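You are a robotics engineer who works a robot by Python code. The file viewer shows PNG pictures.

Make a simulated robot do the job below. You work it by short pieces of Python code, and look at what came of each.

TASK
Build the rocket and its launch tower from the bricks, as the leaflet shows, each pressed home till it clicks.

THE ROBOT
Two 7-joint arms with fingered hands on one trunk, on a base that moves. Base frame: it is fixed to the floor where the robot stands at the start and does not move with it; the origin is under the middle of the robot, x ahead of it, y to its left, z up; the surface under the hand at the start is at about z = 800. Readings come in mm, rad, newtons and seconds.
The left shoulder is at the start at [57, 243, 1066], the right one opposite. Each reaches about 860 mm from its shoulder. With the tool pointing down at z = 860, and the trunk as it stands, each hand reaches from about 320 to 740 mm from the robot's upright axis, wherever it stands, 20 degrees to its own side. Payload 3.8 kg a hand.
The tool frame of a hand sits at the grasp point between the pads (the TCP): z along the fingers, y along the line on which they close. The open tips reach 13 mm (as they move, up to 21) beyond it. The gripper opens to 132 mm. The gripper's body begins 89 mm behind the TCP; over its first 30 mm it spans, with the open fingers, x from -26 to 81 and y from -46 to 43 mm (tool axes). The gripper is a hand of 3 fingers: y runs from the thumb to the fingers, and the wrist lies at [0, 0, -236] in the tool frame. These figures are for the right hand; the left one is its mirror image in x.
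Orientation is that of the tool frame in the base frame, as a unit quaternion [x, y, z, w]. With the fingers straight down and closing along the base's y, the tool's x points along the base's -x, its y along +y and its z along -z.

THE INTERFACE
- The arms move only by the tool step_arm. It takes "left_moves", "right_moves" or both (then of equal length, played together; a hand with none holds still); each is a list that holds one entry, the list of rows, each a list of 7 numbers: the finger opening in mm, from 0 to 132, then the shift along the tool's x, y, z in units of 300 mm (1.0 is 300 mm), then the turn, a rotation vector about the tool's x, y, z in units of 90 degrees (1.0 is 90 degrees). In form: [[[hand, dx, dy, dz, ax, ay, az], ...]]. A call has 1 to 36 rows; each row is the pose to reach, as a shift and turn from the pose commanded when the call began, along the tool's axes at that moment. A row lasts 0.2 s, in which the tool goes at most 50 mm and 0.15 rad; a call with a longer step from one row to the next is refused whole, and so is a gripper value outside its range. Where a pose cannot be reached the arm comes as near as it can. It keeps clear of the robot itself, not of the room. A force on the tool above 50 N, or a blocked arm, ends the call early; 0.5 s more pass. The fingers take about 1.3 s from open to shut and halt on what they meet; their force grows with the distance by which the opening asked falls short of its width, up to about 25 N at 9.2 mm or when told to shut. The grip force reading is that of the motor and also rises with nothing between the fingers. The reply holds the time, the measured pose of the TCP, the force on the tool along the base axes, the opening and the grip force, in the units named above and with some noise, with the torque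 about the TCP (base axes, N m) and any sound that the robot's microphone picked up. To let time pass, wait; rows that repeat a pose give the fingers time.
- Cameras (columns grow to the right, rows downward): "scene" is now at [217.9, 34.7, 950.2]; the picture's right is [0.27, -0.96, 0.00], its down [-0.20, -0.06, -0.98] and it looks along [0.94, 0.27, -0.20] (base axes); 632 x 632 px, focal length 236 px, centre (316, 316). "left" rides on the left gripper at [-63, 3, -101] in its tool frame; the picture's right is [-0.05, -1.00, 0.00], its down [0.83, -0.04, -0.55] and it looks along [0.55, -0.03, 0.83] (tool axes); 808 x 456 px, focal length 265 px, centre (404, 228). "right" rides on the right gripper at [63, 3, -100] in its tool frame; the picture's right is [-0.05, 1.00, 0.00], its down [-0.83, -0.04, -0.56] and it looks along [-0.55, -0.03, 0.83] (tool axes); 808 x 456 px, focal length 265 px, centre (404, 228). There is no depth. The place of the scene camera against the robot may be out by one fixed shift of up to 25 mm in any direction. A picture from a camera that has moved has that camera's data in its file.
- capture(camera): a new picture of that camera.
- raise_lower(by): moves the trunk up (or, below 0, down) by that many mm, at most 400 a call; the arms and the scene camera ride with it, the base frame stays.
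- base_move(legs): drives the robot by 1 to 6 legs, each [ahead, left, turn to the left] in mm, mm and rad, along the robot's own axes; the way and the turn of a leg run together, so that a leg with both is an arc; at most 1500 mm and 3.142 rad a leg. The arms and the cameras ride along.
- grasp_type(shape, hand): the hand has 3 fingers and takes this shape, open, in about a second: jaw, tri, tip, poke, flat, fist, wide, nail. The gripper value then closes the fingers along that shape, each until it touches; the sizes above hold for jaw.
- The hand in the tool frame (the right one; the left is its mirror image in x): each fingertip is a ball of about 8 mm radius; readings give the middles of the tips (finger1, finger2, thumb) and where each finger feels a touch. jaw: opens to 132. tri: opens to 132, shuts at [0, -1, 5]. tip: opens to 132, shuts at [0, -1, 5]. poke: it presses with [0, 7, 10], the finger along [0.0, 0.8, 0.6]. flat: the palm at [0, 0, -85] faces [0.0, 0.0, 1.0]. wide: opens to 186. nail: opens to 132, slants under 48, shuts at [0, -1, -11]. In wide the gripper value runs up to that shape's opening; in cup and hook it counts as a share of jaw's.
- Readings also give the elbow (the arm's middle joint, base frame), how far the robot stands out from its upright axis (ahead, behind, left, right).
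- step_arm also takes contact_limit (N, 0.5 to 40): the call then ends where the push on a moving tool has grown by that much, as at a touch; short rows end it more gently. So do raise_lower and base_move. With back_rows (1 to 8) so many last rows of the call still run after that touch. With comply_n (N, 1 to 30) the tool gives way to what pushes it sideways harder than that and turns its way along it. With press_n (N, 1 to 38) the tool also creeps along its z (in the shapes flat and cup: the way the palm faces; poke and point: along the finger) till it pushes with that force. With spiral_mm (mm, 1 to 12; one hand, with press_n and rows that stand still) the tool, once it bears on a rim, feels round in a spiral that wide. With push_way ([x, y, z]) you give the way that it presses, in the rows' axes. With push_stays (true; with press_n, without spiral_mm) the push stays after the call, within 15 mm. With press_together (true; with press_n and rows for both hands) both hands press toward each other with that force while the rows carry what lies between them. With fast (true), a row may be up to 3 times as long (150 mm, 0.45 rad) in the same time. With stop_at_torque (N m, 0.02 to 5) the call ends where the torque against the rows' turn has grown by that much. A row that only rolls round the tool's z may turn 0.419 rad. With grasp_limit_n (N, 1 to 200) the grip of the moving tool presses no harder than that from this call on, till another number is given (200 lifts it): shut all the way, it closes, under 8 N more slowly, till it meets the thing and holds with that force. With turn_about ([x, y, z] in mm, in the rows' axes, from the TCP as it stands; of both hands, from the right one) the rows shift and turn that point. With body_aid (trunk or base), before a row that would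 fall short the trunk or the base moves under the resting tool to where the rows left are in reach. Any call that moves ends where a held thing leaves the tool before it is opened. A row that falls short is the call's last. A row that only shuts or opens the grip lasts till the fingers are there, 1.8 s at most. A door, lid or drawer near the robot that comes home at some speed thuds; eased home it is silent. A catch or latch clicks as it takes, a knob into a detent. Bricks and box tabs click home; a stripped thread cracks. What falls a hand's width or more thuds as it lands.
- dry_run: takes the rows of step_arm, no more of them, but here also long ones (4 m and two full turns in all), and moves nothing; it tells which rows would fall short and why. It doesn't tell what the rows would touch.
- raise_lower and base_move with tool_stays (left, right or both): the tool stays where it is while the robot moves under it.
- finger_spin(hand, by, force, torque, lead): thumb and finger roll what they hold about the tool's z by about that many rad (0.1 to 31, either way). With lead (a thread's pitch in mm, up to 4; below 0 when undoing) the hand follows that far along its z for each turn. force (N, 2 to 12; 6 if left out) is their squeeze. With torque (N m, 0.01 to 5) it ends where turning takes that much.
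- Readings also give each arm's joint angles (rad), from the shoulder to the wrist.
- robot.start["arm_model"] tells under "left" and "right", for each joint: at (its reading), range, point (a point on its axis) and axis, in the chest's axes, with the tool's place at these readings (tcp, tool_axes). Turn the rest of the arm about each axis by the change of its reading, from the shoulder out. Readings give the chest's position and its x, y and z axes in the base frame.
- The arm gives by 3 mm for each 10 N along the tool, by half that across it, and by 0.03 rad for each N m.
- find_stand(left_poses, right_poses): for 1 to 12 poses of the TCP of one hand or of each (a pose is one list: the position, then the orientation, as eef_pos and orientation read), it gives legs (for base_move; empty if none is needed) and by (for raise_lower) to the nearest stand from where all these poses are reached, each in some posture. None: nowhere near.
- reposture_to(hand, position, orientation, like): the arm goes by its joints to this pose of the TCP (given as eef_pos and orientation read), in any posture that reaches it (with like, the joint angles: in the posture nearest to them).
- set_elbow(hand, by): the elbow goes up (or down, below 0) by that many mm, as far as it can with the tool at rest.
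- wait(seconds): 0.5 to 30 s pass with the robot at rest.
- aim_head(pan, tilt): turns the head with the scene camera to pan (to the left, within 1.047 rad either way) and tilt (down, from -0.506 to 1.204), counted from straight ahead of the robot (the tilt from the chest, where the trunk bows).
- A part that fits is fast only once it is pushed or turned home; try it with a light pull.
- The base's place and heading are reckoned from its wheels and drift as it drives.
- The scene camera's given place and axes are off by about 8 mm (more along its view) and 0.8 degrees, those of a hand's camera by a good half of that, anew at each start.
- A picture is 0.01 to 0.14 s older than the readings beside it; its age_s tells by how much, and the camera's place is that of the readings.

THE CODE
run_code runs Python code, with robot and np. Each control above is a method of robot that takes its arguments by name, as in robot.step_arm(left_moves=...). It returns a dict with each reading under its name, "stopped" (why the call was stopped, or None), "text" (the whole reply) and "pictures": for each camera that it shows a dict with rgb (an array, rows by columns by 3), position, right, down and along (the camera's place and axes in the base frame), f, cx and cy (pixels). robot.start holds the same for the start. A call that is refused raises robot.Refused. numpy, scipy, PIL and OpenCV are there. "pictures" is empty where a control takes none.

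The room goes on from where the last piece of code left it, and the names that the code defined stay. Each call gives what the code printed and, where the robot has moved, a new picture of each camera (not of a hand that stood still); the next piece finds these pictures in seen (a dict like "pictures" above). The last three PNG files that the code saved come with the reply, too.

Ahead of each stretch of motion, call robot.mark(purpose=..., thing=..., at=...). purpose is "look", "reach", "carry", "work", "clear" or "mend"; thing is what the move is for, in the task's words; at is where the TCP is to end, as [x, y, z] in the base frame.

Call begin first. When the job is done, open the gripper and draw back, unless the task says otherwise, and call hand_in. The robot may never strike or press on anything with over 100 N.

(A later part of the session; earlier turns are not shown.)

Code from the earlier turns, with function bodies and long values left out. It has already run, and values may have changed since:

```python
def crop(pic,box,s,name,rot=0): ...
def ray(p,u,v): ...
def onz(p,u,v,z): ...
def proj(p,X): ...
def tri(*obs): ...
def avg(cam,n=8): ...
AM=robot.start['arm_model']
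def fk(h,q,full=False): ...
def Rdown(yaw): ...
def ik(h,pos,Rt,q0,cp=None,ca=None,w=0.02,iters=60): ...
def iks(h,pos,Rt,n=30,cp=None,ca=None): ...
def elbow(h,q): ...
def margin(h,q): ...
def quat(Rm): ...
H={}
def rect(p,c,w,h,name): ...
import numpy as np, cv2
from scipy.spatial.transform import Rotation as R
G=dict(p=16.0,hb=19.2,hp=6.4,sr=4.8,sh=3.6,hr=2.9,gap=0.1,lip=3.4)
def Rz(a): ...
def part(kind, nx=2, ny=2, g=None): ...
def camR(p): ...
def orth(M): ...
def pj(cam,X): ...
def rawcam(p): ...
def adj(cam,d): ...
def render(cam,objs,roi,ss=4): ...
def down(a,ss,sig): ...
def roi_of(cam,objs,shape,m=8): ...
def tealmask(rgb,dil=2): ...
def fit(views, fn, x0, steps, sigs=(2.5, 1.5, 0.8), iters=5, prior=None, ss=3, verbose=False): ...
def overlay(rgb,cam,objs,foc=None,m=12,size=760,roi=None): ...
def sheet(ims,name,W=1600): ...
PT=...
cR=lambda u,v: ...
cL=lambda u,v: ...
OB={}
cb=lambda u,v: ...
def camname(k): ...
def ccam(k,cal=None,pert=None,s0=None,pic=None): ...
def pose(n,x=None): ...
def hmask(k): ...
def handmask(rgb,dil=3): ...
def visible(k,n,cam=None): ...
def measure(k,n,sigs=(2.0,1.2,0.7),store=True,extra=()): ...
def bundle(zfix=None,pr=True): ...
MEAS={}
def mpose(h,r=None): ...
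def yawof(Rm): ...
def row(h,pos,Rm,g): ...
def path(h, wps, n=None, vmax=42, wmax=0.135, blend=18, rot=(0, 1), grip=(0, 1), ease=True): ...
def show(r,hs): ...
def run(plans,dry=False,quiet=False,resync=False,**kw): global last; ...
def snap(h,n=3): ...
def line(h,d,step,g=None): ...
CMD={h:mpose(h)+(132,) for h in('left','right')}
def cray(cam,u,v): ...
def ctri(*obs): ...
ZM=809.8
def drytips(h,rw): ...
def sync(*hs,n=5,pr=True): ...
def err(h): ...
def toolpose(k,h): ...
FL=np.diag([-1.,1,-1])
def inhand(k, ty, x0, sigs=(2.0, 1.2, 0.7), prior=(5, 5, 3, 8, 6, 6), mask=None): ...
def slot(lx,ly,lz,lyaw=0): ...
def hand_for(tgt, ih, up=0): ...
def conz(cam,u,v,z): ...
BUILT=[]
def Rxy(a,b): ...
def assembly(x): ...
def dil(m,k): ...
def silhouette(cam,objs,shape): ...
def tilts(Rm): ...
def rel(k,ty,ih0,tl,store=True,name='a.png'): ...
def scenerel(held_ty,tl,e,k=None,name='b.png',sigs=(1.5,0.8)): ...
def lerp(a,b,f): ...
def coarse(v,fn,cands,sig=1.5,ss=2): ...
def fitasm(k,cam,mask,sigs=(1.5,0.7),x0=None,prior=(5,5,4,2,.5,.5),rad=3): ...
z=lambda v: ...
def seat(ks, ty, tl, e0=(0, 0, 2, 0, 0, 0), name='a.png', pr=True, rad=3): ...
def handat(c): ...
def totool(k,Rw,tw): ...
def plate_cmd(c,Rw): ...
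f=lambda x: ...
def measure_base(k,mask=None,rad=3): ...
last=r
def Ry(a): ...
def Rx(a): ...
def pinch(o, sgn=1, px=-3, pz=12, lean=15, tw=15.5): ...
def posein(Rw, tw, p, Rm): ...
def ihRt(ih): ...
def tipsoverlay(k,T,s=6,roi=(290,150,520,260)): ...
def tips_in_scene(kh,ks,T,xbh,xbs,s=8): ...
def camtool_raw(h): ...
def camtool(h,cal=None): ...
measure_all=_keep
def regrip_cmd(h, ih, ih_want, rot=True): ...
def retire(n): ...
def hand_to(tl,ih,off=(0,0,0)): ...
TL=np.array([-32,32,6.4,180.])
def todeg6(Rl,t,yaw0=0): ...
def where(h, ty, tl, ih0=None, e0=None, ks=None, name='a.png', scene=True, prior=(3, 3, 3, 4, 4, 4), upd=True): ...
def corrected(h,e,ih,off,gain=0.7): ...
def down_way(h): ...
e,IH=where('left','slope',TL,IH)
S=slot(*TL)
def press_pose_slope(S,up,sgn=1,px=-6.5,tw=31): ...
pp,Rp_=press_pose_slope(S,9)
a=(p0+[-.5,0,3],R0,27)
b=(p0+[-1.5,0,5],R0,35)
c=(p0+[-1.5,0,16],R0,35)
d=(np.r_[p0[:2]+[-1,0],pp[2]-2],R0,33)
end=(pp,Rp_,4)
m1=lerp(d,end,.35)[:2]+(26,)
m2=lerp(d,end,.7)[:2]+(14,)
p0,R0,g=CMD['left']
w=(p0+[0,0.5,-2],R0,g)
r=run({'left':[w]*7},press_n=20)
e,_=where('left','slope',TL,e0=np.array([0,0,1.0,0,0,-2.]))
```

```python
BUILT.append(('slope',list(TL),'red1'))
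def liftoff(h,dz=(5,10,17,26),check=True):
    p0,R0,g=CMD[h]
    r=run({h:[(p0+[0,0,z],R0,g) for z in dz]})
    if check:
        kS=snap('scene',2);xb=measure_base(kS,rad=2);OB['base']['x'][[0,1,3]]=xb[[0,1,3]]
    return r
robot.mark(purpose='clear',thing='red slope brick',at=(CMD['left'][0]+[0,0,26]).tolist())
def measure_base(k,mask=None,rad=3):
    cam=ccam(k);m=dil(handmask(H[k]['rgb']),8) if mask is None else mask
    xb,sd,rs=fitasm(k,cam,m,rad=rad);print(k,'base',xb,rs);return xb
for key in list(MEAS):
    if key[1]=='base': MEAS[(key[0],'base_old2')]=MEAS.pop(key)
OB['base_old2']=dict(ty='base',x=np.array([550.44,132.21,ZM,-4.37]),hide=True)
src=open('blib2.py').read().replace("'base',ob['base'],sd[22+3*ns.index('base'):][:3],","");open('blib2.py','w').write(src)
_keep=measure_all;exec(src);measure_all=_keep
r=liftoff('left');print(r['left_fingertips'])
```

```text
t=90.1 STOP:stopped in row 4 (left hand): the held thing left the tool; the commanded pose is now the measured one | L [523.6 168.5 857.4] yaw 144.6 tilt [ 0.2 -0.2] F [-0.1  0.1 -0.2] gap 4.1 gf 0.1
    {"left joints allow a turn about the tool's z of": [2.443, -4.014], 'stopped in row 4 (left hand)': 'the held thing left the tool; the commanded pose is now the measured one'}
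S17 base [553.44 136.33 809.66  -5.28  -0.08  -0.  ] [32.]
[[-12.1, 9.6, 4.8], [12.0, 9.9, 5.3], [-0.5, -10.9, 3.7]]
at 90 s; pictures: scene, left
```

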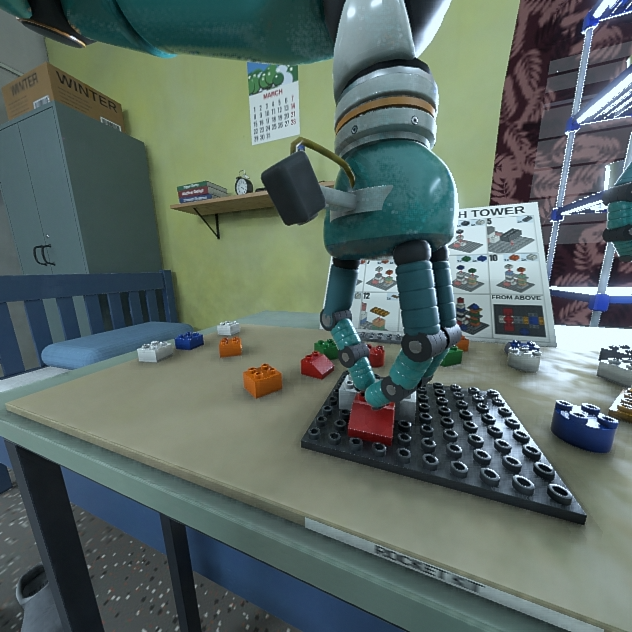

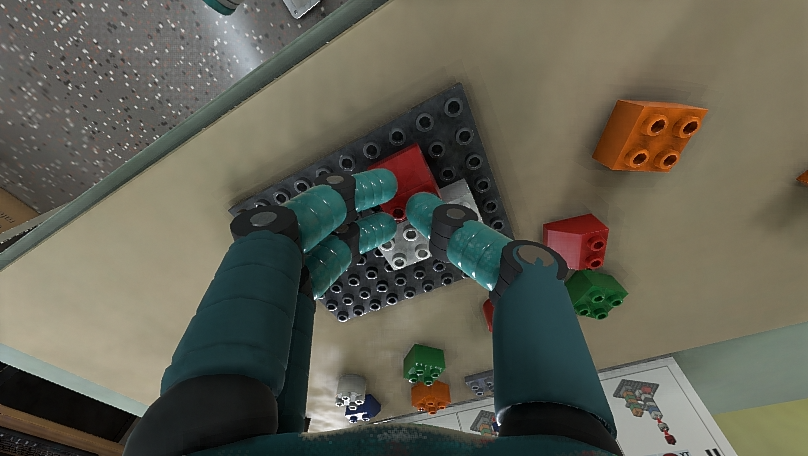

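```python
sync('left',pr=False)
o=OB['red2']['x'];pg,Rg=pinch(o,px=-3.5);p0,R0,g=CMD['left']
b=OB['base']['x'];TL=np.array([32,32,6.4,0.])
# is the placing pose in reach?
ihw=posein(Rz(o[3]),o[:3],pg,Rg);pt,Rt=hand_to(TL,ihw,(4,0,9))
print(robot.dry_run(left_moves=[[row('left',pg,Rg,30),row('left',*lerp((pg+[0,0,30],Rg,30),(pt,Rt,30),.5)),row('left',pt,Rt,30)]])['text'])
pl=path('left',([p0+[0,0,22],np.r_[pg[:2],882],pg+[0,0,22]],Rg,40),vmax=36,wmax=.145,blend=10,rot=(.06,.92),grip=(.15,.7))
robot.mark(purpose='reach',thing='second red slope brick',at=pg.tolist())
r=run({'left':pl},grasp_limit_n=8)
def look_loose(h,n,pg_,Rg_,prior=(5,5,1.0,5,.4,.4)):
    # loose brick in level-hand axes from the present pose
    k=snap(h);o=OB[n]['x'];p,Rm,_=CMD[h];ih0=posein(Rz(o[3]),o[:3],p,Rm)
    ct=camtool(h);cam=(FL@ct[0],FL@ct[1])+ct[2:];v=dict(rgb=H[k]['rgb'],mask=hmask(k));Rb,tb=ihRt(ih0);P=PT[OB[n]['ty']]
    fn=lambda x:[(cam,[(P,Rb@Rz(x[3]),tb+Rb@x[:3])],[0])]
    g=np.arange(-4,4.1,1.0);x0,_=coarse(v,fn,[np.array([a,b,0,0.]) for a in g for b in g])
    x,sd,rs,A=fit([v],fn,x0,[.2,.2,.4,.5],sigs=(1.5,.7),prior=[5,5,0.25,5],ss=4)
    print(k,n,'offset in brick axes',x,sd,rs);sheet([overlay(H[k]['rgb'],*fn(x)[0][:2],m=50,size=700)],'a.png')
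    return np.r_[o[:3]+Rz(o[3])@x[:3],o[3]+x[3]]
o2=look_loose('left','red2',pg,Rg);print(o,o2,err('left'))
```

```text
left hand would fall short: row 3 (row 3: joint 7 at its end (1 is at the shoulder); short by 2.0 mm and 0.262 rad; another posture of the arm reaches the last pose; with body_aid the robot looks for a place from which the rows are in reach)
left fingertips at the last pose, as now bent (base frame): [[609.0, 169.0, 842.0], [587.0, 177.0, 836.0], [590.0, 153.0, 839.0]]
t=93.2 | L [627.1 243.1 850.5] yaw -120.1 tilt [ -4.2 -14.2] F [-0.7  0.7  0.7] gap 39.4 gf 0.1
    {"left joints allow a turn about the tool's z of": [3.491, -2.967]}
L40 red2 offset in brick axes [ 0.22 -0.82 -0.8  -0.73] [0.05 0.03 0.16 0.12] [10.6]
[ 627.24  243.81  809.8  -105.  ] [ 626.38  243.81  809.   -105.73] (array([ 1.2 , -0.04,  0.63]), array([ 0.  ,  0.01, -0.  ]))
at 93 s; pictures: scene, left, a.png
```

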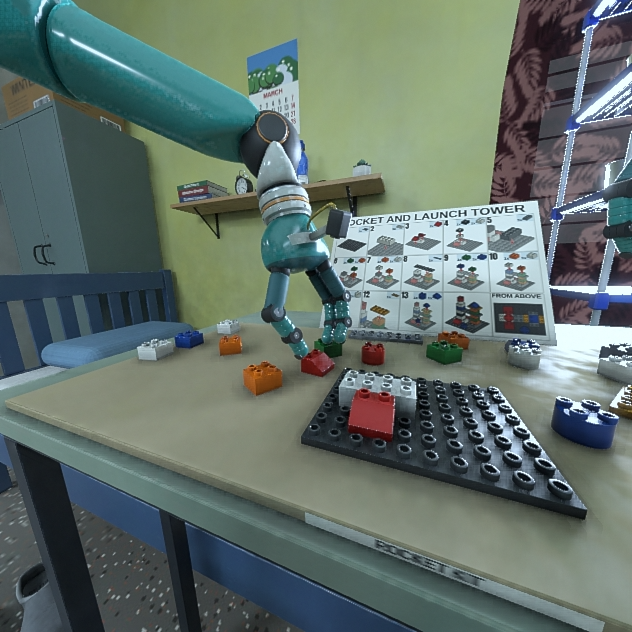

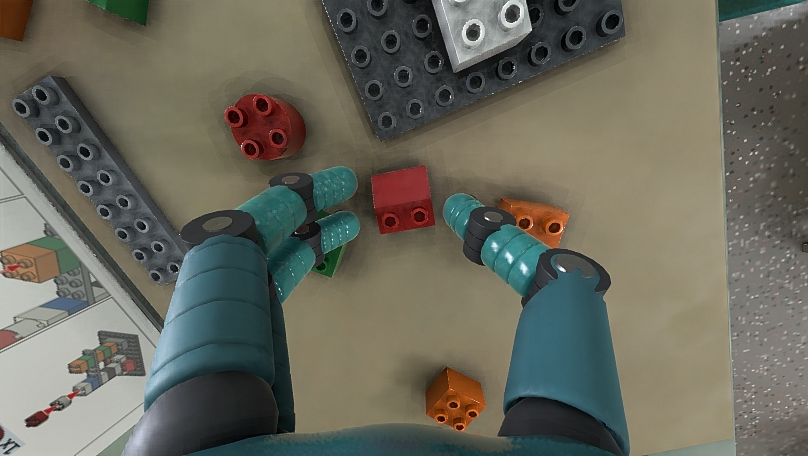

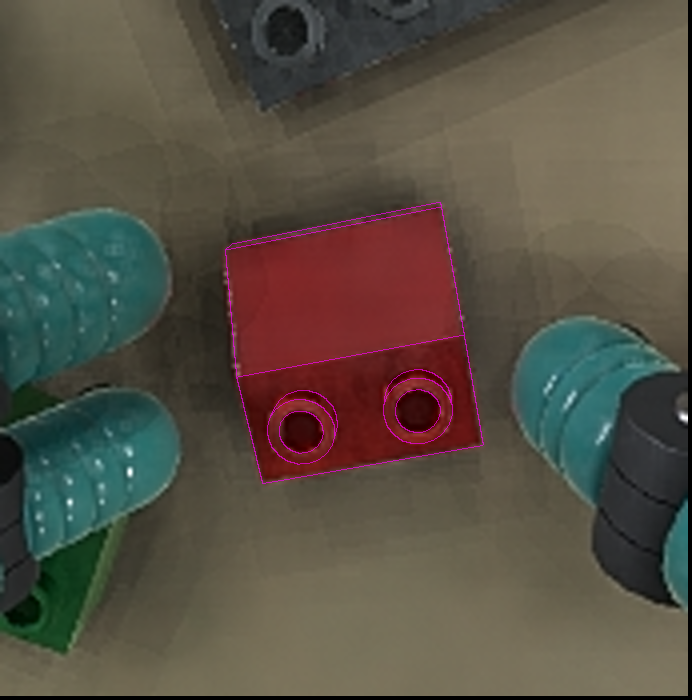

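```python
cp=np.array(last['chest position']);ca=np.array(last['chest axes']).T
print(last['left_joint angles'],last['left_elbow'])
def elb(h,q): return cp+ca@fk(h,q,True)[2][3]
for nm,(p_,R_) in dict(place=(pt,Rt),pick=(pg,Rg)).items():
    qs=[q for q in iks('left',p_,R_,60,cp,ca) if q[5]<0 and q[2]<0]
    print(nm)
    for q in sorted(qs,key=lambda q:elb('left',q)[2]): print('  ',q,elb('left',q).round())
```

```text
[2.244, 1.147, -1.824, 1.885, 2.007, -1.014, 0.497] [495.8, 541.5, 1178.9]
place
   [ 2.06  0.84 -1.46  2.11  1.36 -1.42  2.97] [ 545.  464. 1122.]
   [ 2.06  0.84 -1.47  2.11  1.36 -1.41  2.97] [ 545.  464. 1123.]
   [ 2.07  0.84 -1.48  2.11  1.36 -1.4   2.97] [ 545.  463. 1125.]
   [ 2.86  0.53 -2.4   2.1   1.79 -0.51  2.96] [ 466.  330. 1315.]
   [ 2.93  0.43 -2.5   2.09  1.95 -0.38  2.87] [ 446.  298. 1327.]
   [ 2.93  0.43 -2.5   2.09  1.95 -0.38  2.87] [ 446.  298. 1327.]
pick
   [ 1.34  0.86 -0.6   1.88  1.43 -1.77  0.61] [488. 535. 949.]
   [ 1.41  0.93 -0.72  1.88  1.49 -1.67  0.62] [491. 547. 975.]
   [ 1.41  0.93 -0.72  1.88  1.49 -1.67  0.62] [491. 547. 975.]
   [ 1.43  0.95 -0.75  1.88  1.51 -1.64  0.62] [492. 550. 983.]
   [ 1.5   1.01 -0.86  1.88  1.56 -1.56  0.63] [ 494.  557. 1004.]
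   [ 2.01  1.16 -1.58  1.89  1.85 -1.11  0.56] [ 499.  555. 1129.]
   [ 2.19  1.14 -1.81  1.89  1.95 -0.98  0.51] [ 499.  542. 1165.]
   [ 2.51  1.01 -2.28  1.88  2.27 -0.72  0.31] [ 497.  494. 1234.]
at 93 s; pictures: none, as the robot has not moved
```

```python
def sweep(h,p_,R_,q0,n=14,step=0.08):
    old=[list(x) for x in AM[h]['range']];AM[h]['range'][6]=[-4,4];out=[]
    q,e=ik(h,p_,R_,q0,cp,ca,iters=200)
    for sg in(1,-1):
        qq=q.copy();prev=None
        for i in range(n):
            p,Rm,pts,ax=fk(h,qq,True);J=np.r_[np.cross(ax,p-pts).T/300,ax.T];ns=np.linalg.svd(J)[2][-1]
            ns=ns*np.sign(ns@prev) if prev is not None else ns*sg*np.sign(ns[0]);prev=ns
            qq,e=ik(h,p_,R_,qq+ns*step*2,cp,ca)
            if e<1e-3: out.append(qq)
    AM[h]['range']=old
    return sorted(out,key=lambda q:elb(h,q)[2])
for q in sweep('left',pt,Rt,[2.06,.84,-1.46,2.11,1.36,-1.42,2.97])[::2]: print(q,elb('left',q).round())
```

```text
[ 1.53  0.61 -0.85  2.1   1.06 -1.98  2.76] [529. 445. 956.]
[ 1.53  0.61 -0.85  2.1   1.06 -1.98  2.76] [529. 445. 956.]
[ 1.53  0.61 -0.85  2.1   1.06 -1.98  2.76] [529. 445. 956.]
[ 1.53  0.61 -0.85  2.1   1.06 -1.98  2.76] [529. 445. 956.]
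[ 1.58  0.65 -0.91  2.1   1.11 -1.91  2.79] [534. 452. 974.]
[ 1.72  0.75 -1.08  2.11  1.21 -1.75  2.87] [ 543.  464. 1023.]
[ 1.89  0.81 -1.27  2.11  1.29 -1.58  2.93] [ 546.  468. 1073.]
[ 2.14  0.85 -1.56  2.11  1.39 -1.33  2.98] [ 543.  459. 1145.]
[ 2.31  0.83 -1.76  2.11  1.46 -1.17  3.01] [ 534.  444. 1190.]
[ 2.48  0.79 -1.95  2.11  1.52 -0.99  3.03] [ 522.  422. 1232.]
[ 2.64  0.71 -2.13  2.11  1.6  -0.81  3.03] [ 504.  392. 1269.]
[ 2.78  0.61 -2.3   2.1   1.7  -0.63  3.  ] [ 482.  356. 1300.]
[ 2.89  0.49 -2.44  2.09  1.85 -0.46  2.93] [ 458.  317. 1321.]
[ 2.93  0.43 -2.49  2.09  1.94 -0.38  2.87] [ 446.  299. 1327.]
at 93 s; pictures: none, as the robot has not moved
```

```python
ct=camtool('left')
def onx(u,v,x):
    d=cray(ct,u,v);return (ct[1]+d*(x-ct[1][0])/d[0])[1:]
KN={}
for gp,a in {132:[(207,182),(177,232),(571,221),(592,272)],52.5:[(278,181),(207,225),(506,218),(582,268)],42:[(287,180),(217,225),(497,216),(576,266)],18.6:[(315,180),(245,222),(472,215),(552,259)],4:[(333,180),(256,219),(455,213),(536,257)]}.items():
    KN[gp]=np.array([onx(*a[0],-21.5),onx(*a[1],-22.5),onx(*a[2],-11),onx(*a[3],-12)])
    tf=np.array([gp/2+8,5.2]);tt=np.array([-gp/2-9,4])
    print(gp,KN[gp].round(1).tolist(),'links',[round(float(np.linalg.norm(x)),1) for x in(KN[gp][0]-tf,KN[gp][1]-KN[gp][0],KN[gp][2]-tt,KN[gp][3]-KN[gp][2])])
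```

```text
132 [[67.3, -21.5], [55.6, -52.5], [-66.3, -19.7], [-55.9, -49.9]] links [27.6, 33.1, 25.3, 31.9]
52.5 [[44.4, -18.1], [50.5, -49.0], [-40.8, -19.6], [-53.8, -48.3]] links [25.4, 31.4, 24.2, 31.6]
42 [[41.7, -16.9], [48.0, -48.8], [-37.6, -18.3], [-52.5, -47.5]] links [25.5, 32.5, 23.6, 32.8]
18.6 [[31.9, -15.8], [41.8, -46.8], [-27.8, -18.4], [-46.5, -44.7]] links [25.6, 32.6, 24.3, 32.3]
4 [[25.5, -15.0], [39.7, -45.2], [-21.3, -17.4], [-41.8, -44.0]] links [25.5, 33.3, 23.7, 33.6]
at 93 s; pictures: none, as the robot has not moved
```

```python
OB['red2']['x']=np.r_[o2[:2],ZM,o2[3]];o=OB['red2']['x']
pg,Rg=pinch(o,-1,px=-3);ihw=posein(Rz(o[3]),o[:3],pg,Rg);pt,Rt=hand_to(TL,ihw,(4,0,9))
print(robot.dry_run(left_moves=[[row('left',*lerp(CMD['left'],(pg+[0,0,30],Rg,30),.5)),row('left',pg,Rg,30),row('left',pt,Rt,30)]])['text'])
p0,R0,g=CMD['left'];rv=R.from_matrix(R0.T@Rg).as_rotvec();print(rv)
up=np.r_[pg[:2],p0[2]+10]
R1=R0@R.from_rotvec([0,0,.14]).as_matrix();ang=rv[2]-.14-.13
rolls=[(up,R1@R.from_rotvec([0,0,ang*f]).as_matrix(),g) for f in np.cumsum([.8,1,1,1,1,1,.8])/6.6]
pl=[(up,R1,g)]+rolls+[(pg+[0,0,26],Rg,38),(pg+[0,0,20],Rg,38)]
r=run({'left':pl})
o2=look_loose('left','red2',pg,Rg);print(o,o2,err('left'))
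```

```text
every row is in reach
left fingertips at the last pose, as now bent (base frame): [[588.0, 136.0, 837.0], [611.0, 140.0, 843.0], [590.0, 194.0, 837.0]]
[ 0.   -0.    2.61]
t=95.7 | L [627.3 241.6 847.8] yaw 89.2 tilt [ -4.1 -14.2] F [-0.9  0.  -0.2] gap 38.2 gf 0.0
    {"left joints allow a turn about the tool's z of": [0.873, -5.585]}
L41 red2 offset in brick axes [ 1.09  2.02 -1.05 -0.16] [0.1  0.04 0.13 0.14] [12.2]
[ 626.38  243.81  809.8  -105.73] [ 628.04  242.21  808.75 -105.88] (array([ 0.24, -0.46, -0.07]), array([ 0.,  0., -0.]))
at 96 s; pictures: scene, left, a.png
```

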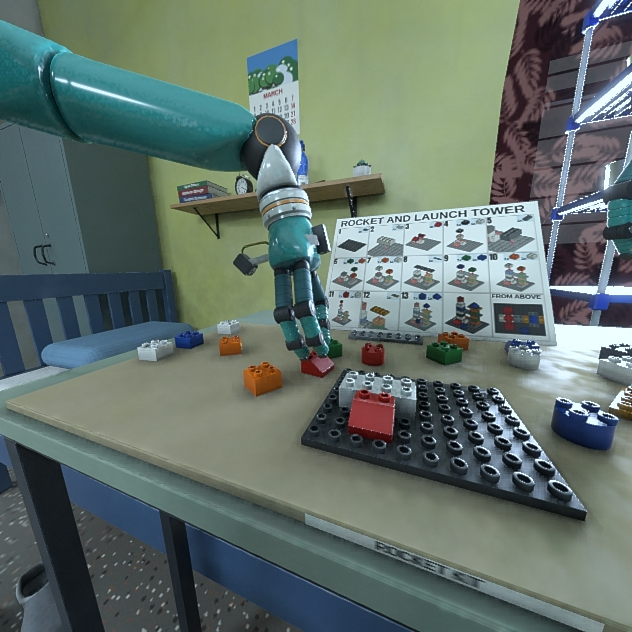

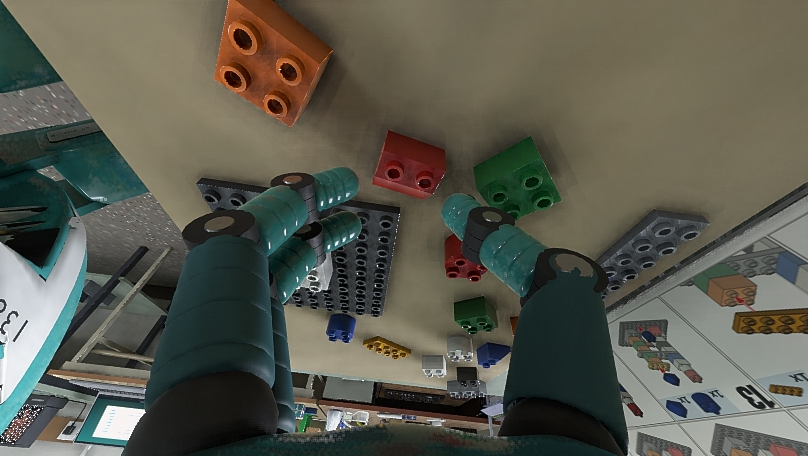

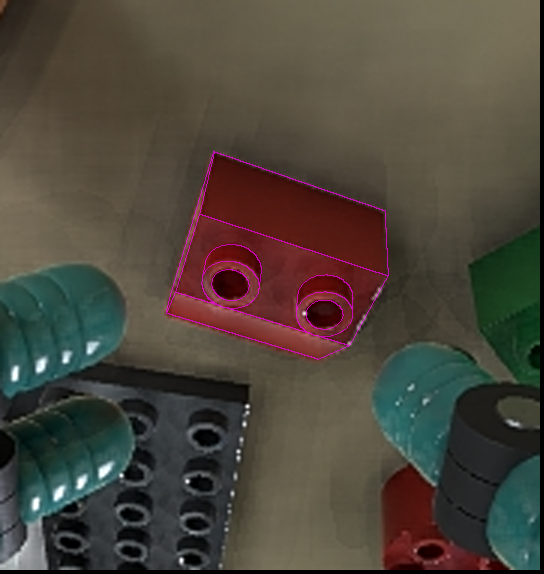

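```python
o=np.r_[o2[:2],ZM-0.5,o2[3]];pg,Rg=pinch(o,-1,px=-3.2);sy=Rz(o[3])@[0,1,0]
pl=path('left',([pg-0.8*sy],Rg,36),vmax=9)
r=run({'left':pl+[(pg,Rg,32),(pg,Rg,16),(pg,Rg,16)]})
retire('red2')
robot.mark(purpose='carry',thing='second red slope brick',at=(pg+[0,0,16]).tolist())
r=run({'left':[(pg+[0,0,z],Rg,16) for z in(3,9,16)]});print(r['left_fingertips'])
k=snap('left');IH,sd,rs,sc=inhand(k,'slope',posein(Rz(o[3]),o[:3],pg,Rg),sigs=(3,1.5,.7),prior=(3,3,1.5,6,4,4));print(IH,sd,rs)
Rb,tb=ihRt(IH);T=np.array(r['left_fingertips'])@FL;print('tips in slope frame\n',(T-tb)@Rb)
sheet([overlay(H[k]['rgb'],*sc[:2],m=40,size=900)],'a.png')
```

```text
t=98.5 | L [629.4 241.3 829.2] yaw 89.3 tilt [ -4.1 -14.2] F [ 0.4 -0.9  2.4] gap 19.9 gf 8.3
    {'left_mean force': [-0.25, 0.27, 2.51], 'right_mean force': [0.19, -0.04, -0.02], "left joints allow a turn about the tool's z of": [0.873, -5.585]}
t=99.6 | L [629.5 241.2 843.2] yaw 89.3 tilt [ -4.1 -14.2] F [-0.1  0.2  0.2] gap 18.3 gf 6.8
    {'left_touch': [[-12.0, 17.8, 6.3], None, [-1.1, -12.1, 2.9]], "left joints allow a turn about the tool's z of": [0.873, -5.585]}
[[-12.4, 20.0, 5.6], [12.2, 10.0, 3.4], [-0.5, -14.7, 3.1]]
[  5.27   1.4  -17.76 162.75  -8.61 -13.1 ] [0.11 0.13 0.2  0.25 0.26 0.16] [14.3]
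tips in slope frame
 [[ -4.6  -18.93  12.86]
 [ 14.82  -1.76  19.05]
 [ -3.85  17.84  12.8 ]]
at 100 s; pictures: scene, left, a.png
```

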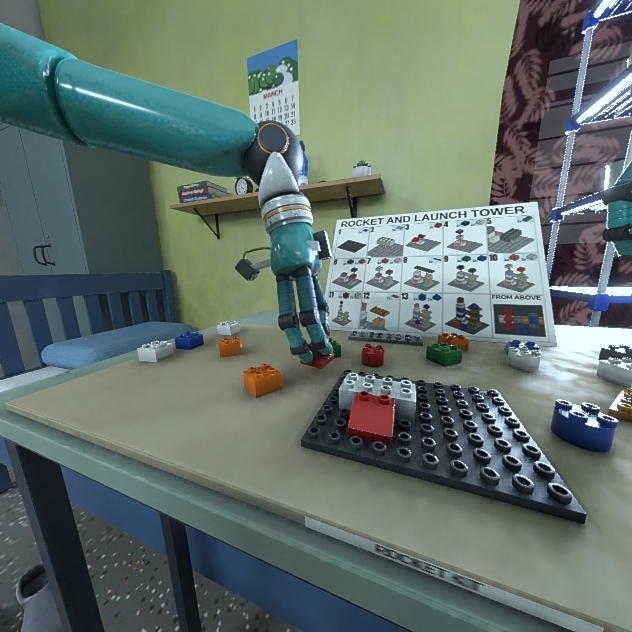

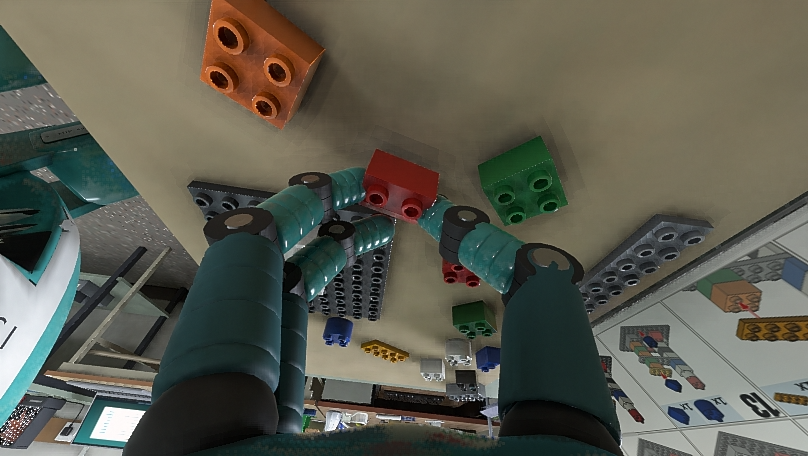

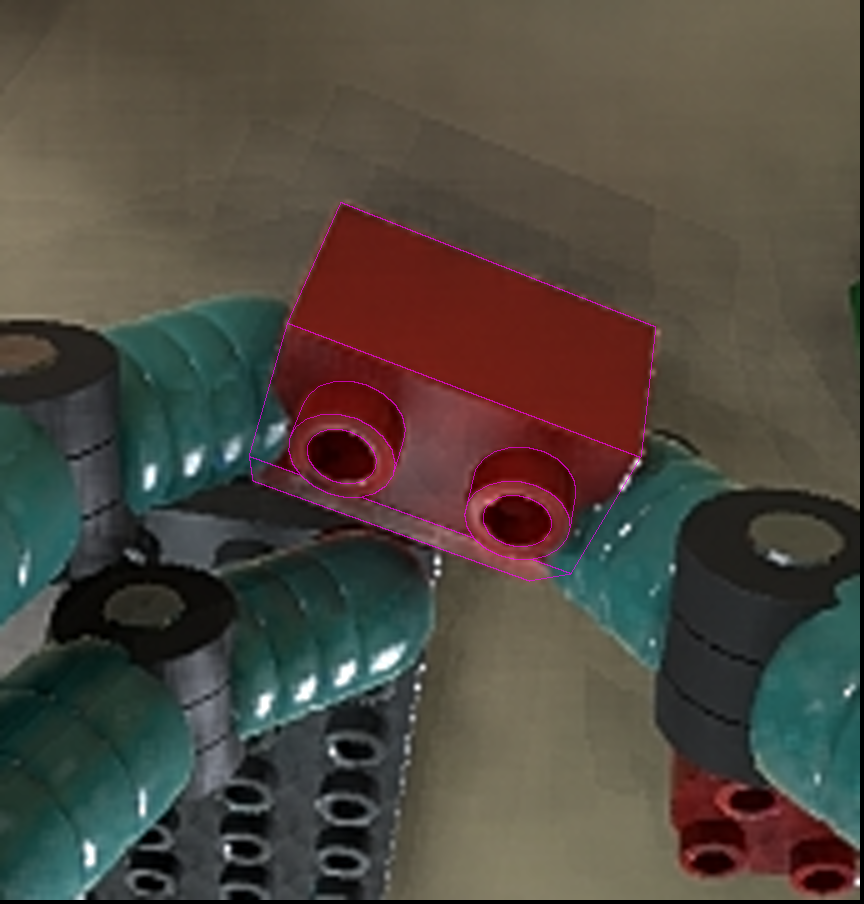

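```python
p1,R1=hand_to(TL,IH,(3.5,0,8));pa,_=hand_to(TL,IH,(16,10,13));p0=CMD['left'][0]
pl=path('left',([p0+[-6,-12,4],pa,p1],R1,16),vmax=20,wmax=.135,blend=8,rot=(.03,.8));print(len(pl))
robot.mark(purpose='carry',thing='second red slope brick',at=p1.tolist())
r=run({'left':pl})
if not r['stopped']: e,IH=where('left','slope',TL,IH)
```

```text
16
t=103.3 | L [591.8 168.5 842.3] yaw -168.8 tilt [14.4 -5.5] F [-0.2  0.2  0.6] gap 16.2 gf 2.0
    {'left_touch': [[-10.8, 17.5, 6.0], None, [-1.3, -14.0, 3.6]], "left joints allow a turn about the tool's z of": [3.491, -2.618]}
   L43 base [553.78 136.76 811.19  -5.31   0.05  -0.05] [19.4]
   S18 base [553.35 136.44 809.83  -5.28  -0.04   0.  ] [29.8]
  start [ 3.62  0.99  6.86  0.77 -1.17 -0.25] 
brick-seat [ 7.48  1.72  2.91  1.14 -0.53 -0.85] +- [0.07 0.15 0.03 0.33 0.31 0.17] [18.3 17.5]
  inhand [  1.99   0.58 -24.   163.82  -7.8  -12.43]
at 103 s; pictures: scene, left, a.png
```

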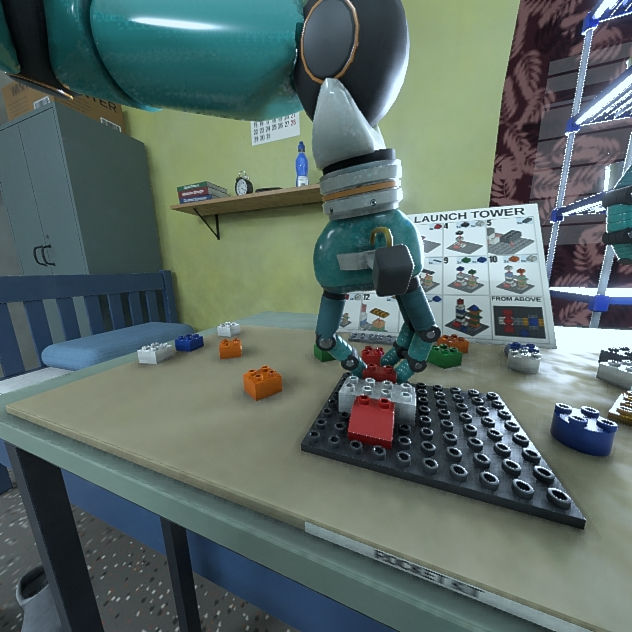

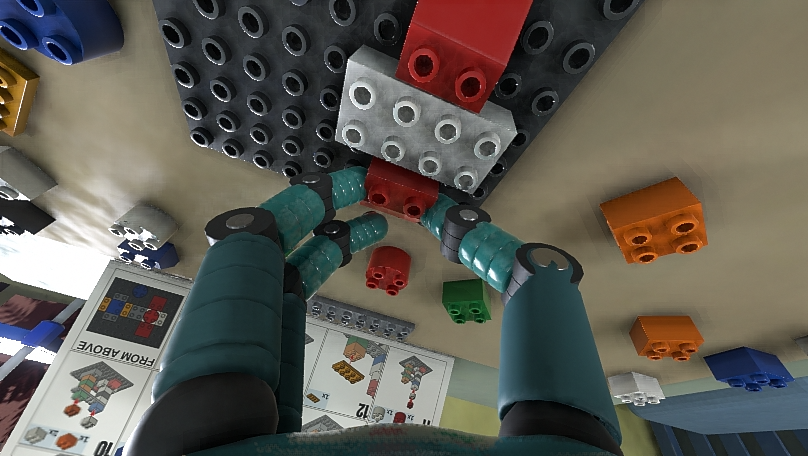

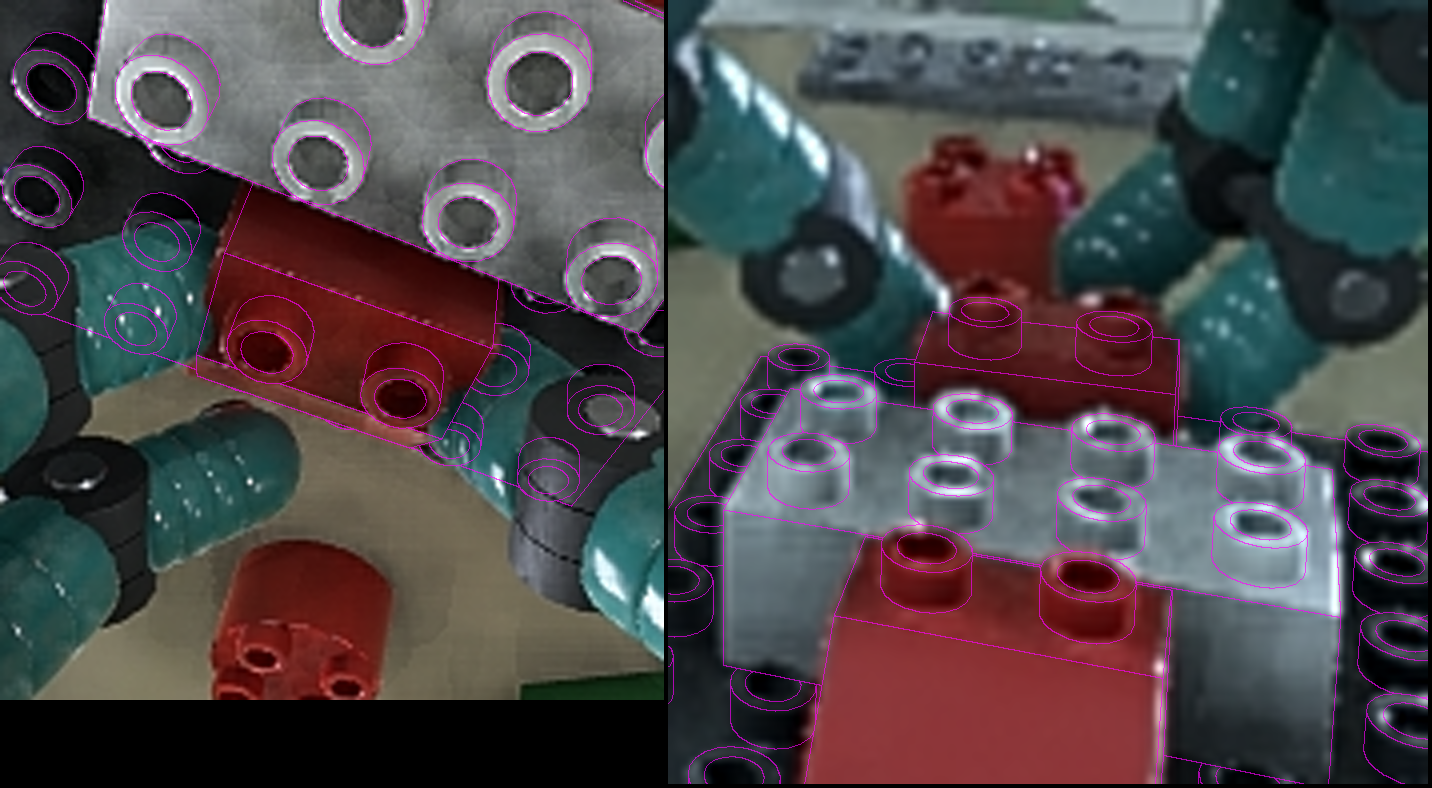

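```python
src=open('blib.py').read()
i=src.index("    order=sorted(");j=src.index("    for k in order:")
src=src[:i]+"    order=painter(objs,c)\n"+src[j:]
src+=r'''
def painter(objs,c):
    n=len(objs)
    if n==1: return [0]
    R0,t0=objs[0][1:3];cl=R0.T@(c-t0);lo=[];hi=[]
    for o in objs:
        M=R0.T@o[1];p=R0.T@(o[2]-t0);e=np.abs(M[:2,:2])@[o[0]['a'],o[0]['b']]
        lo.append([p[0]-e[0],p[1]-e[1],p[2]]);hi.append([p[0]+e[0],p[1]+e[1],p[2]+o[0]['h']])
    lo=np.array(lo);hi=np.array(hi);gap=lo[None]-hi[:,None]   # [a,b,axis]: b beyond a
    best=np.maximum(gap,gap.transpose(1,0,2)).max(2,keepdims=True);sep=gap>=np.minimum(best,-1.0)-1e-9
    mid=(lo[None]+hi[:,None])/2
    bf=(sep&(cl>mid)).any(2)|(sep&(cl<=mid)).any(2).T   # b in front of a
    E=bf&~bf.T;np.fill_diagonal(E,False);left=list(range(n));out=[]
    while left:
        cnt=E[np.ix_(left,left)].sum(0);k=left[int(np.argmin(cnt))];out.append(k);left.remove(k)
    return out
'''
open('blib.py','w').write(src)
_G=dict(G);exec(src);G.update(_G)
e,IH=where('left','slope',TL,np.array([5.27,1.4,-17.76,162.75,-8.61,-13.1]),ks=['L43','S18'],prior=(1,1,.7,3,3,3))
```

```text
L43 base [553.78 136.76 811.2   -5.31   0.05  -0.05] [19.4]
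   S18 base [553.23 136.49 809.9   -5.28  -0.04   0.03] [29.8]
  start [ 3.3   0.83  7.26  0.6  -1.4  -0.3 ] 
brick-seat [ 2.91  0.65  7.75  0.54 -1.63 -0.62] +- [0.12 0.12 0.12 0.29 0.24 0.15] [13.4 19.1]
  inhand [  5.46   1.04 -18.23 163.37  -6.81 -12.98]
at 103 s; pictures: a.png
```

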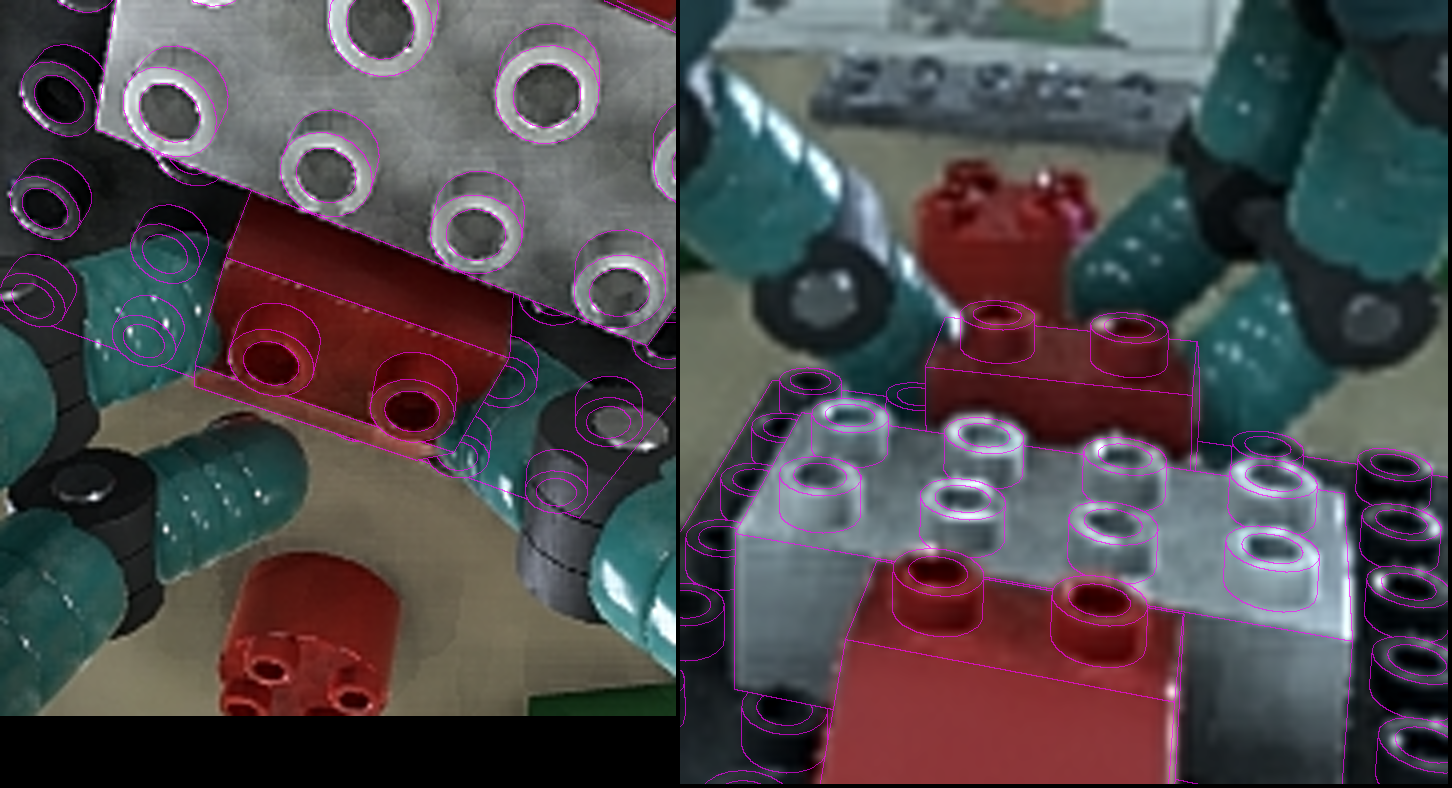

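```python
w=corrected('left',e,IH,(0.0,0,5.6));w2=corrected('left',e,IH,(0.0,0,2.3))
robot.mark(purpose='work',thing='second red slope brick',at=w2[0].tolist())
r=run({'left':[lerp(CMD['left'],w,.7),w,w2]})
e,IH=where('left','slope',TL,IH,prior=(1,1,1,3,3,3))
```

```text
t=104.6 | L [589.3 167.9 837.2] yaw -169.6 tilt [14.1 -4.8] F [-0.7  0.9  4.3] gap 17.4 gf 3.5
    {"left joints allow a turn about the tool's z of": [3.316, -2.618]}
   L44 base [554.76 136.07 809.32  -5.37  -0.03  -0.  ] [18.2]
   S19 base [553.51 136.18 809.85  -5.36  -0.07   0.03] [29.8]
  start [ -0.69   0.19   7.86  -0.49  -0.07 -10.12] 
brick-seat [ 0.26 -0.17  3.26  0.27 -2.62 -1.6 ] +- [0.12 0.13 0.12 0.26 0.26 0.1 ] [13.7 21.1]
  inhand [  5.18   1.52 -17.92 163.92  -4.59 -12.27]
at 105 s; pictures: scene, left, a.png
```

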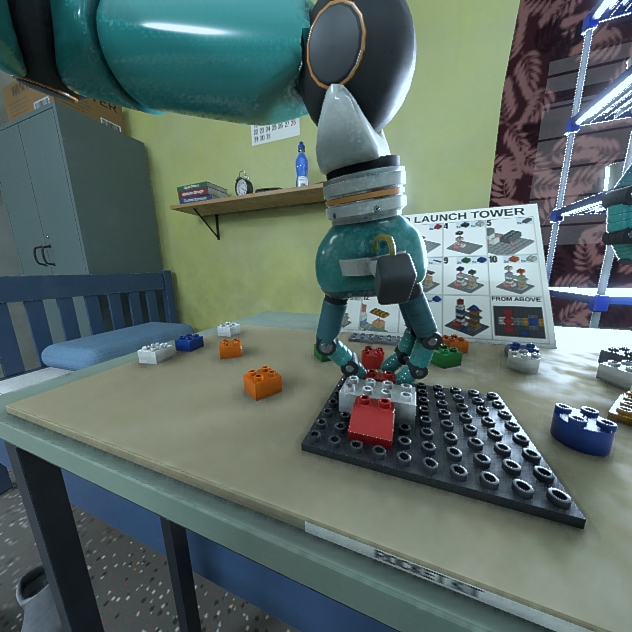

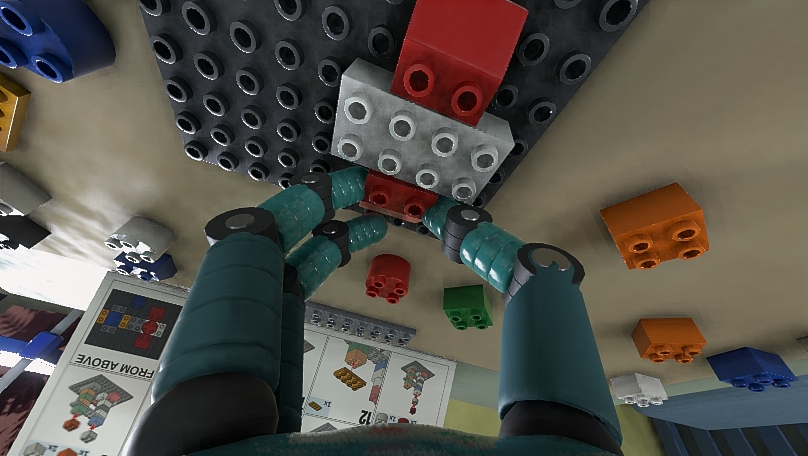

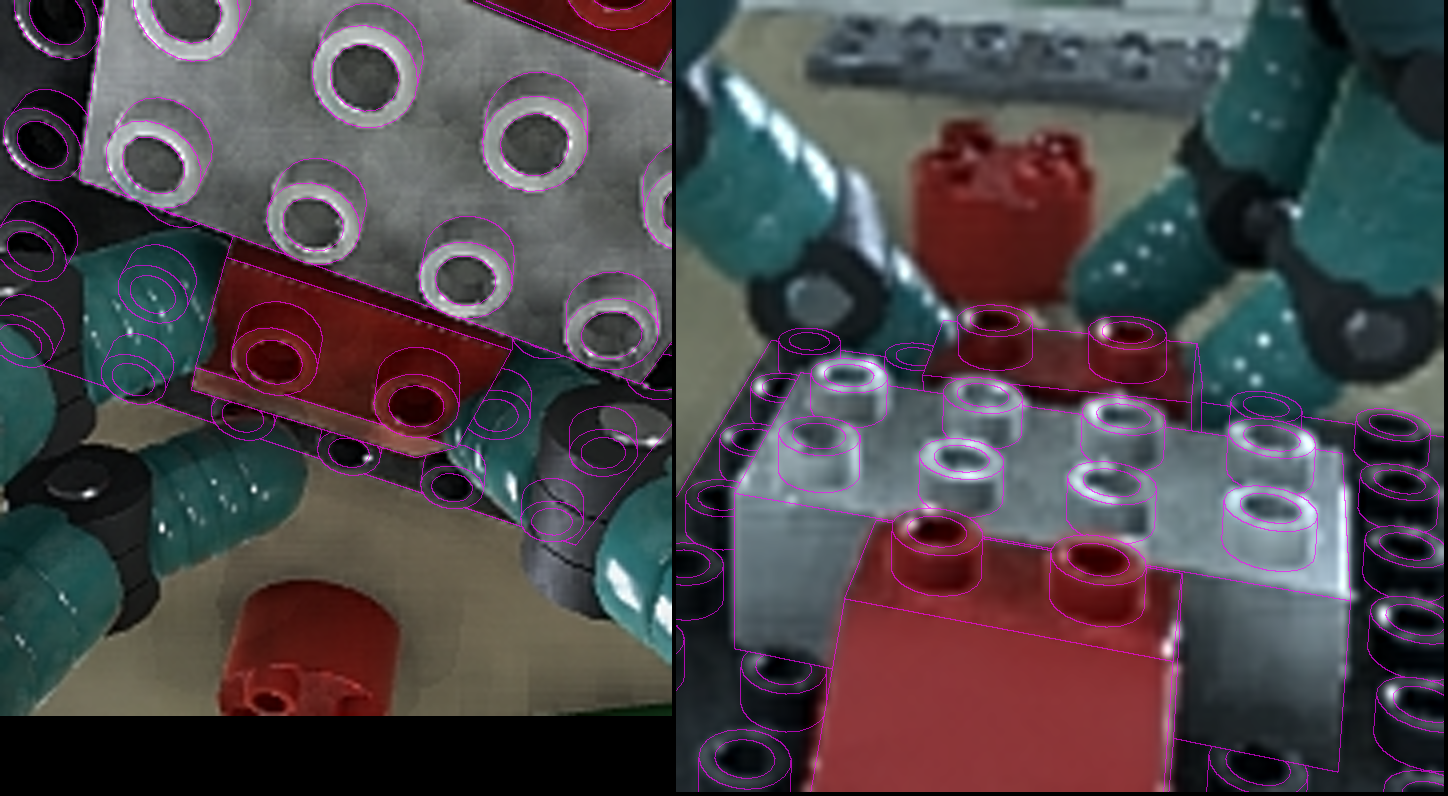

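```python
p0,R0,g=CMD['left'];S=slot(*TL);sx=Rz(S[3])@[1,0,0]
pp,Rp_=press_pose_slope(S,8,-1,px=-5.5)
a=(p0+.5*sx+[0,0,1],R0,27);b=(p0+1.5*sx+[0,0,2],R0,35);c=(p0+1.5*sx+[0,0,13],R0,35);d=(np.r_[(p0+sx)[:2],pp[2]-2],R0,33);end=(pp,Rp_,4)
m1=lerp(d,end,.35)[:2]+(26,);m2=lerp(d,end,.7)[:2]+(14,)
r=run({'left':[a,b,c,d,m1,m2,end,end]},grasp_limit_n=200)
e,_=where('left','slope',TL,e0=np.array([.2,0,3.4,0,0,-1.]),prior=(1,1,1,3,3,3))
```

```text
t=106.7 | L [587.7 167.1 861.9] yaw -154.2 tilt [-0.1 -0. ] F [ 0.  -0.4  0.7] gap 5.4 gf 0.1
    {"left joints allow a turn about the tool's z of": [3.316, -3.316]}
   L45 base [552.99 137.08 810.69  -5.26   0.12   0.01] [15.8]
   S20 base [553.7  135.91 809.77  -5.26  -0.     0.03] [29.9]
  start [ 0.2  0.   3.4  0.   0.  -1. ] 
brick-seat [ 0.18  0.08  1.95  0.52 -3.99 -1.15] +- [0.11 0.05 0.12 0.23 0.19 0.24] [16.  22.5]
  inhand [  0.44   3.63 -43.9  149.48   3.98  -0.85]
at 107 s; pictures: scene, left, a.png
```

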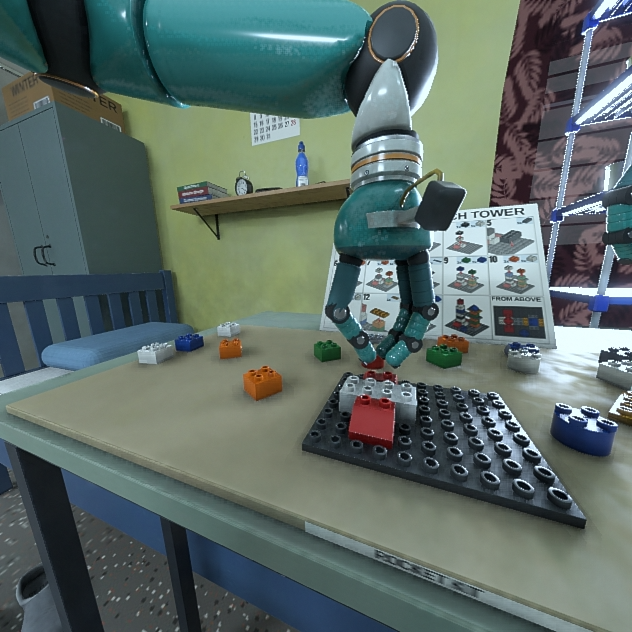

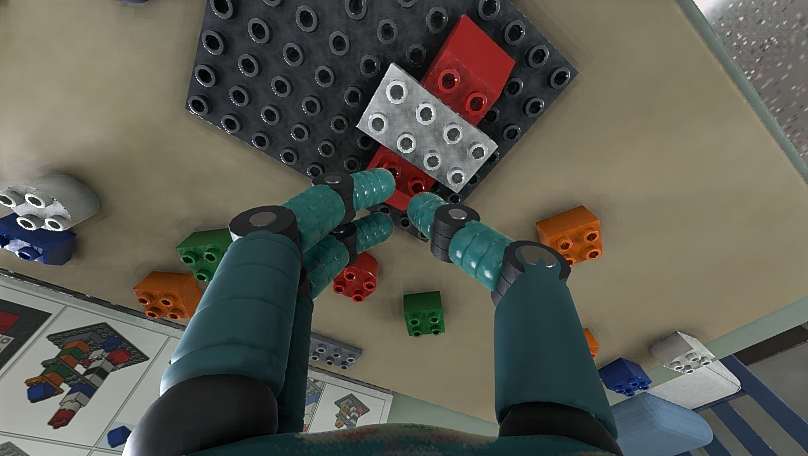

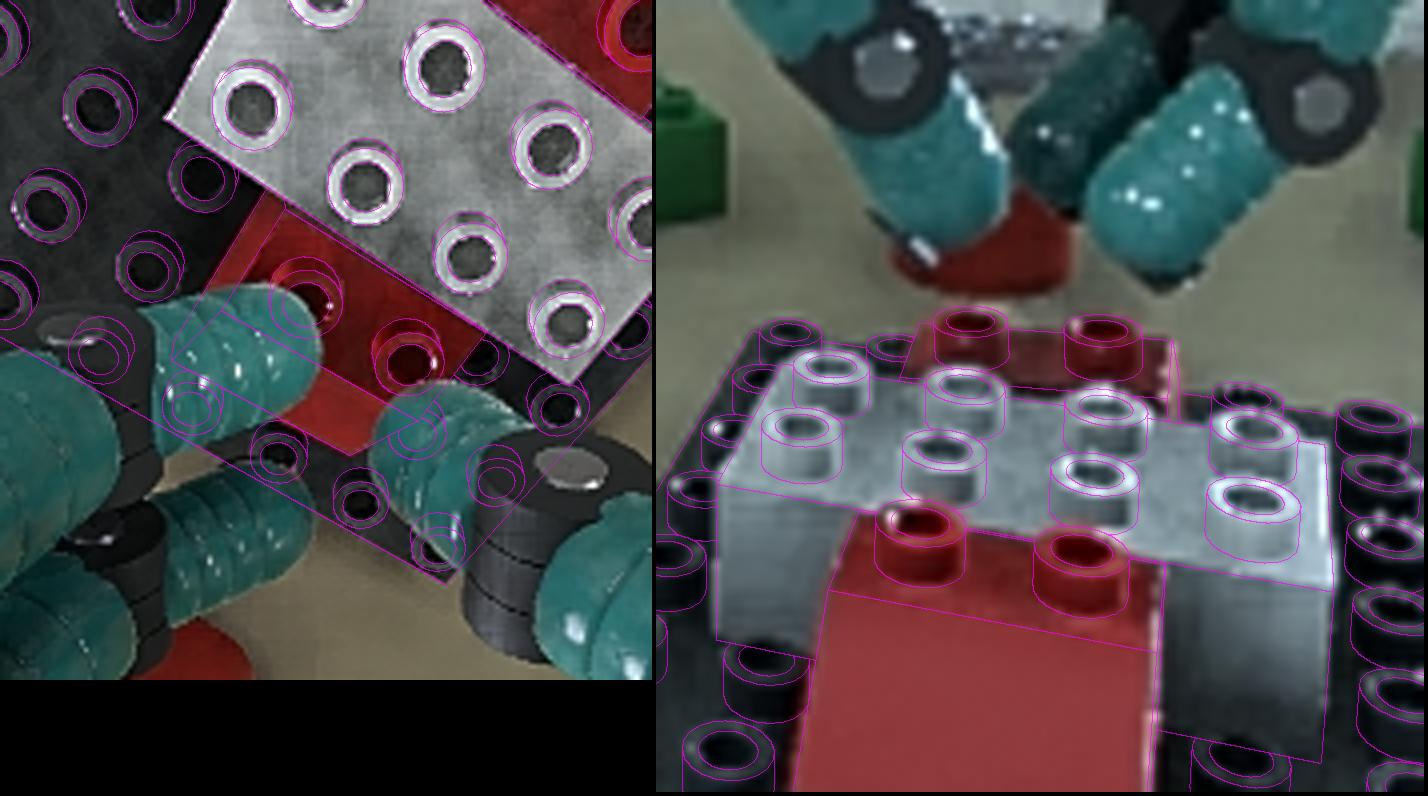

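```python
p0,R0,g=CMD['left'];w=(p0+[0,1.2,-4],R0,g)
r=run({'left':[w]*6},press_n=18)
print(r['left_fingertips'])
sync('left')
```

```text
t=108.0 | L [587. 168. 848.] yaw -154.1 tilt [-0.  -0.4] F [ 0.   0.8 17.5] gap 5.0 gf 0.2
    {'left_mean force': [0.08, 0.1, 10.88], 'left_touch': [[-11.8, 10.1, 9.1], None, [-2.1, -11.6, 13.4]], 'right_mean force': [-0.01, -0.12, 0.14], "left joints allow a turn about the tool's z of": [3.316, -2.618], 'heard': 'click'}
[[-11.8, 10.0, 5.5], [12.0, 9.3, 5.2], [0.5, -10.9, 4.0]]
sync left shift [ 1.36  0.93 -8.33] [ 6.8 -0.3 -3.3] | meas-cmd [-1.36 -0.93  8.33] [-6.8  0.3  3.3]
at 108 s; pictures: scene, left
```

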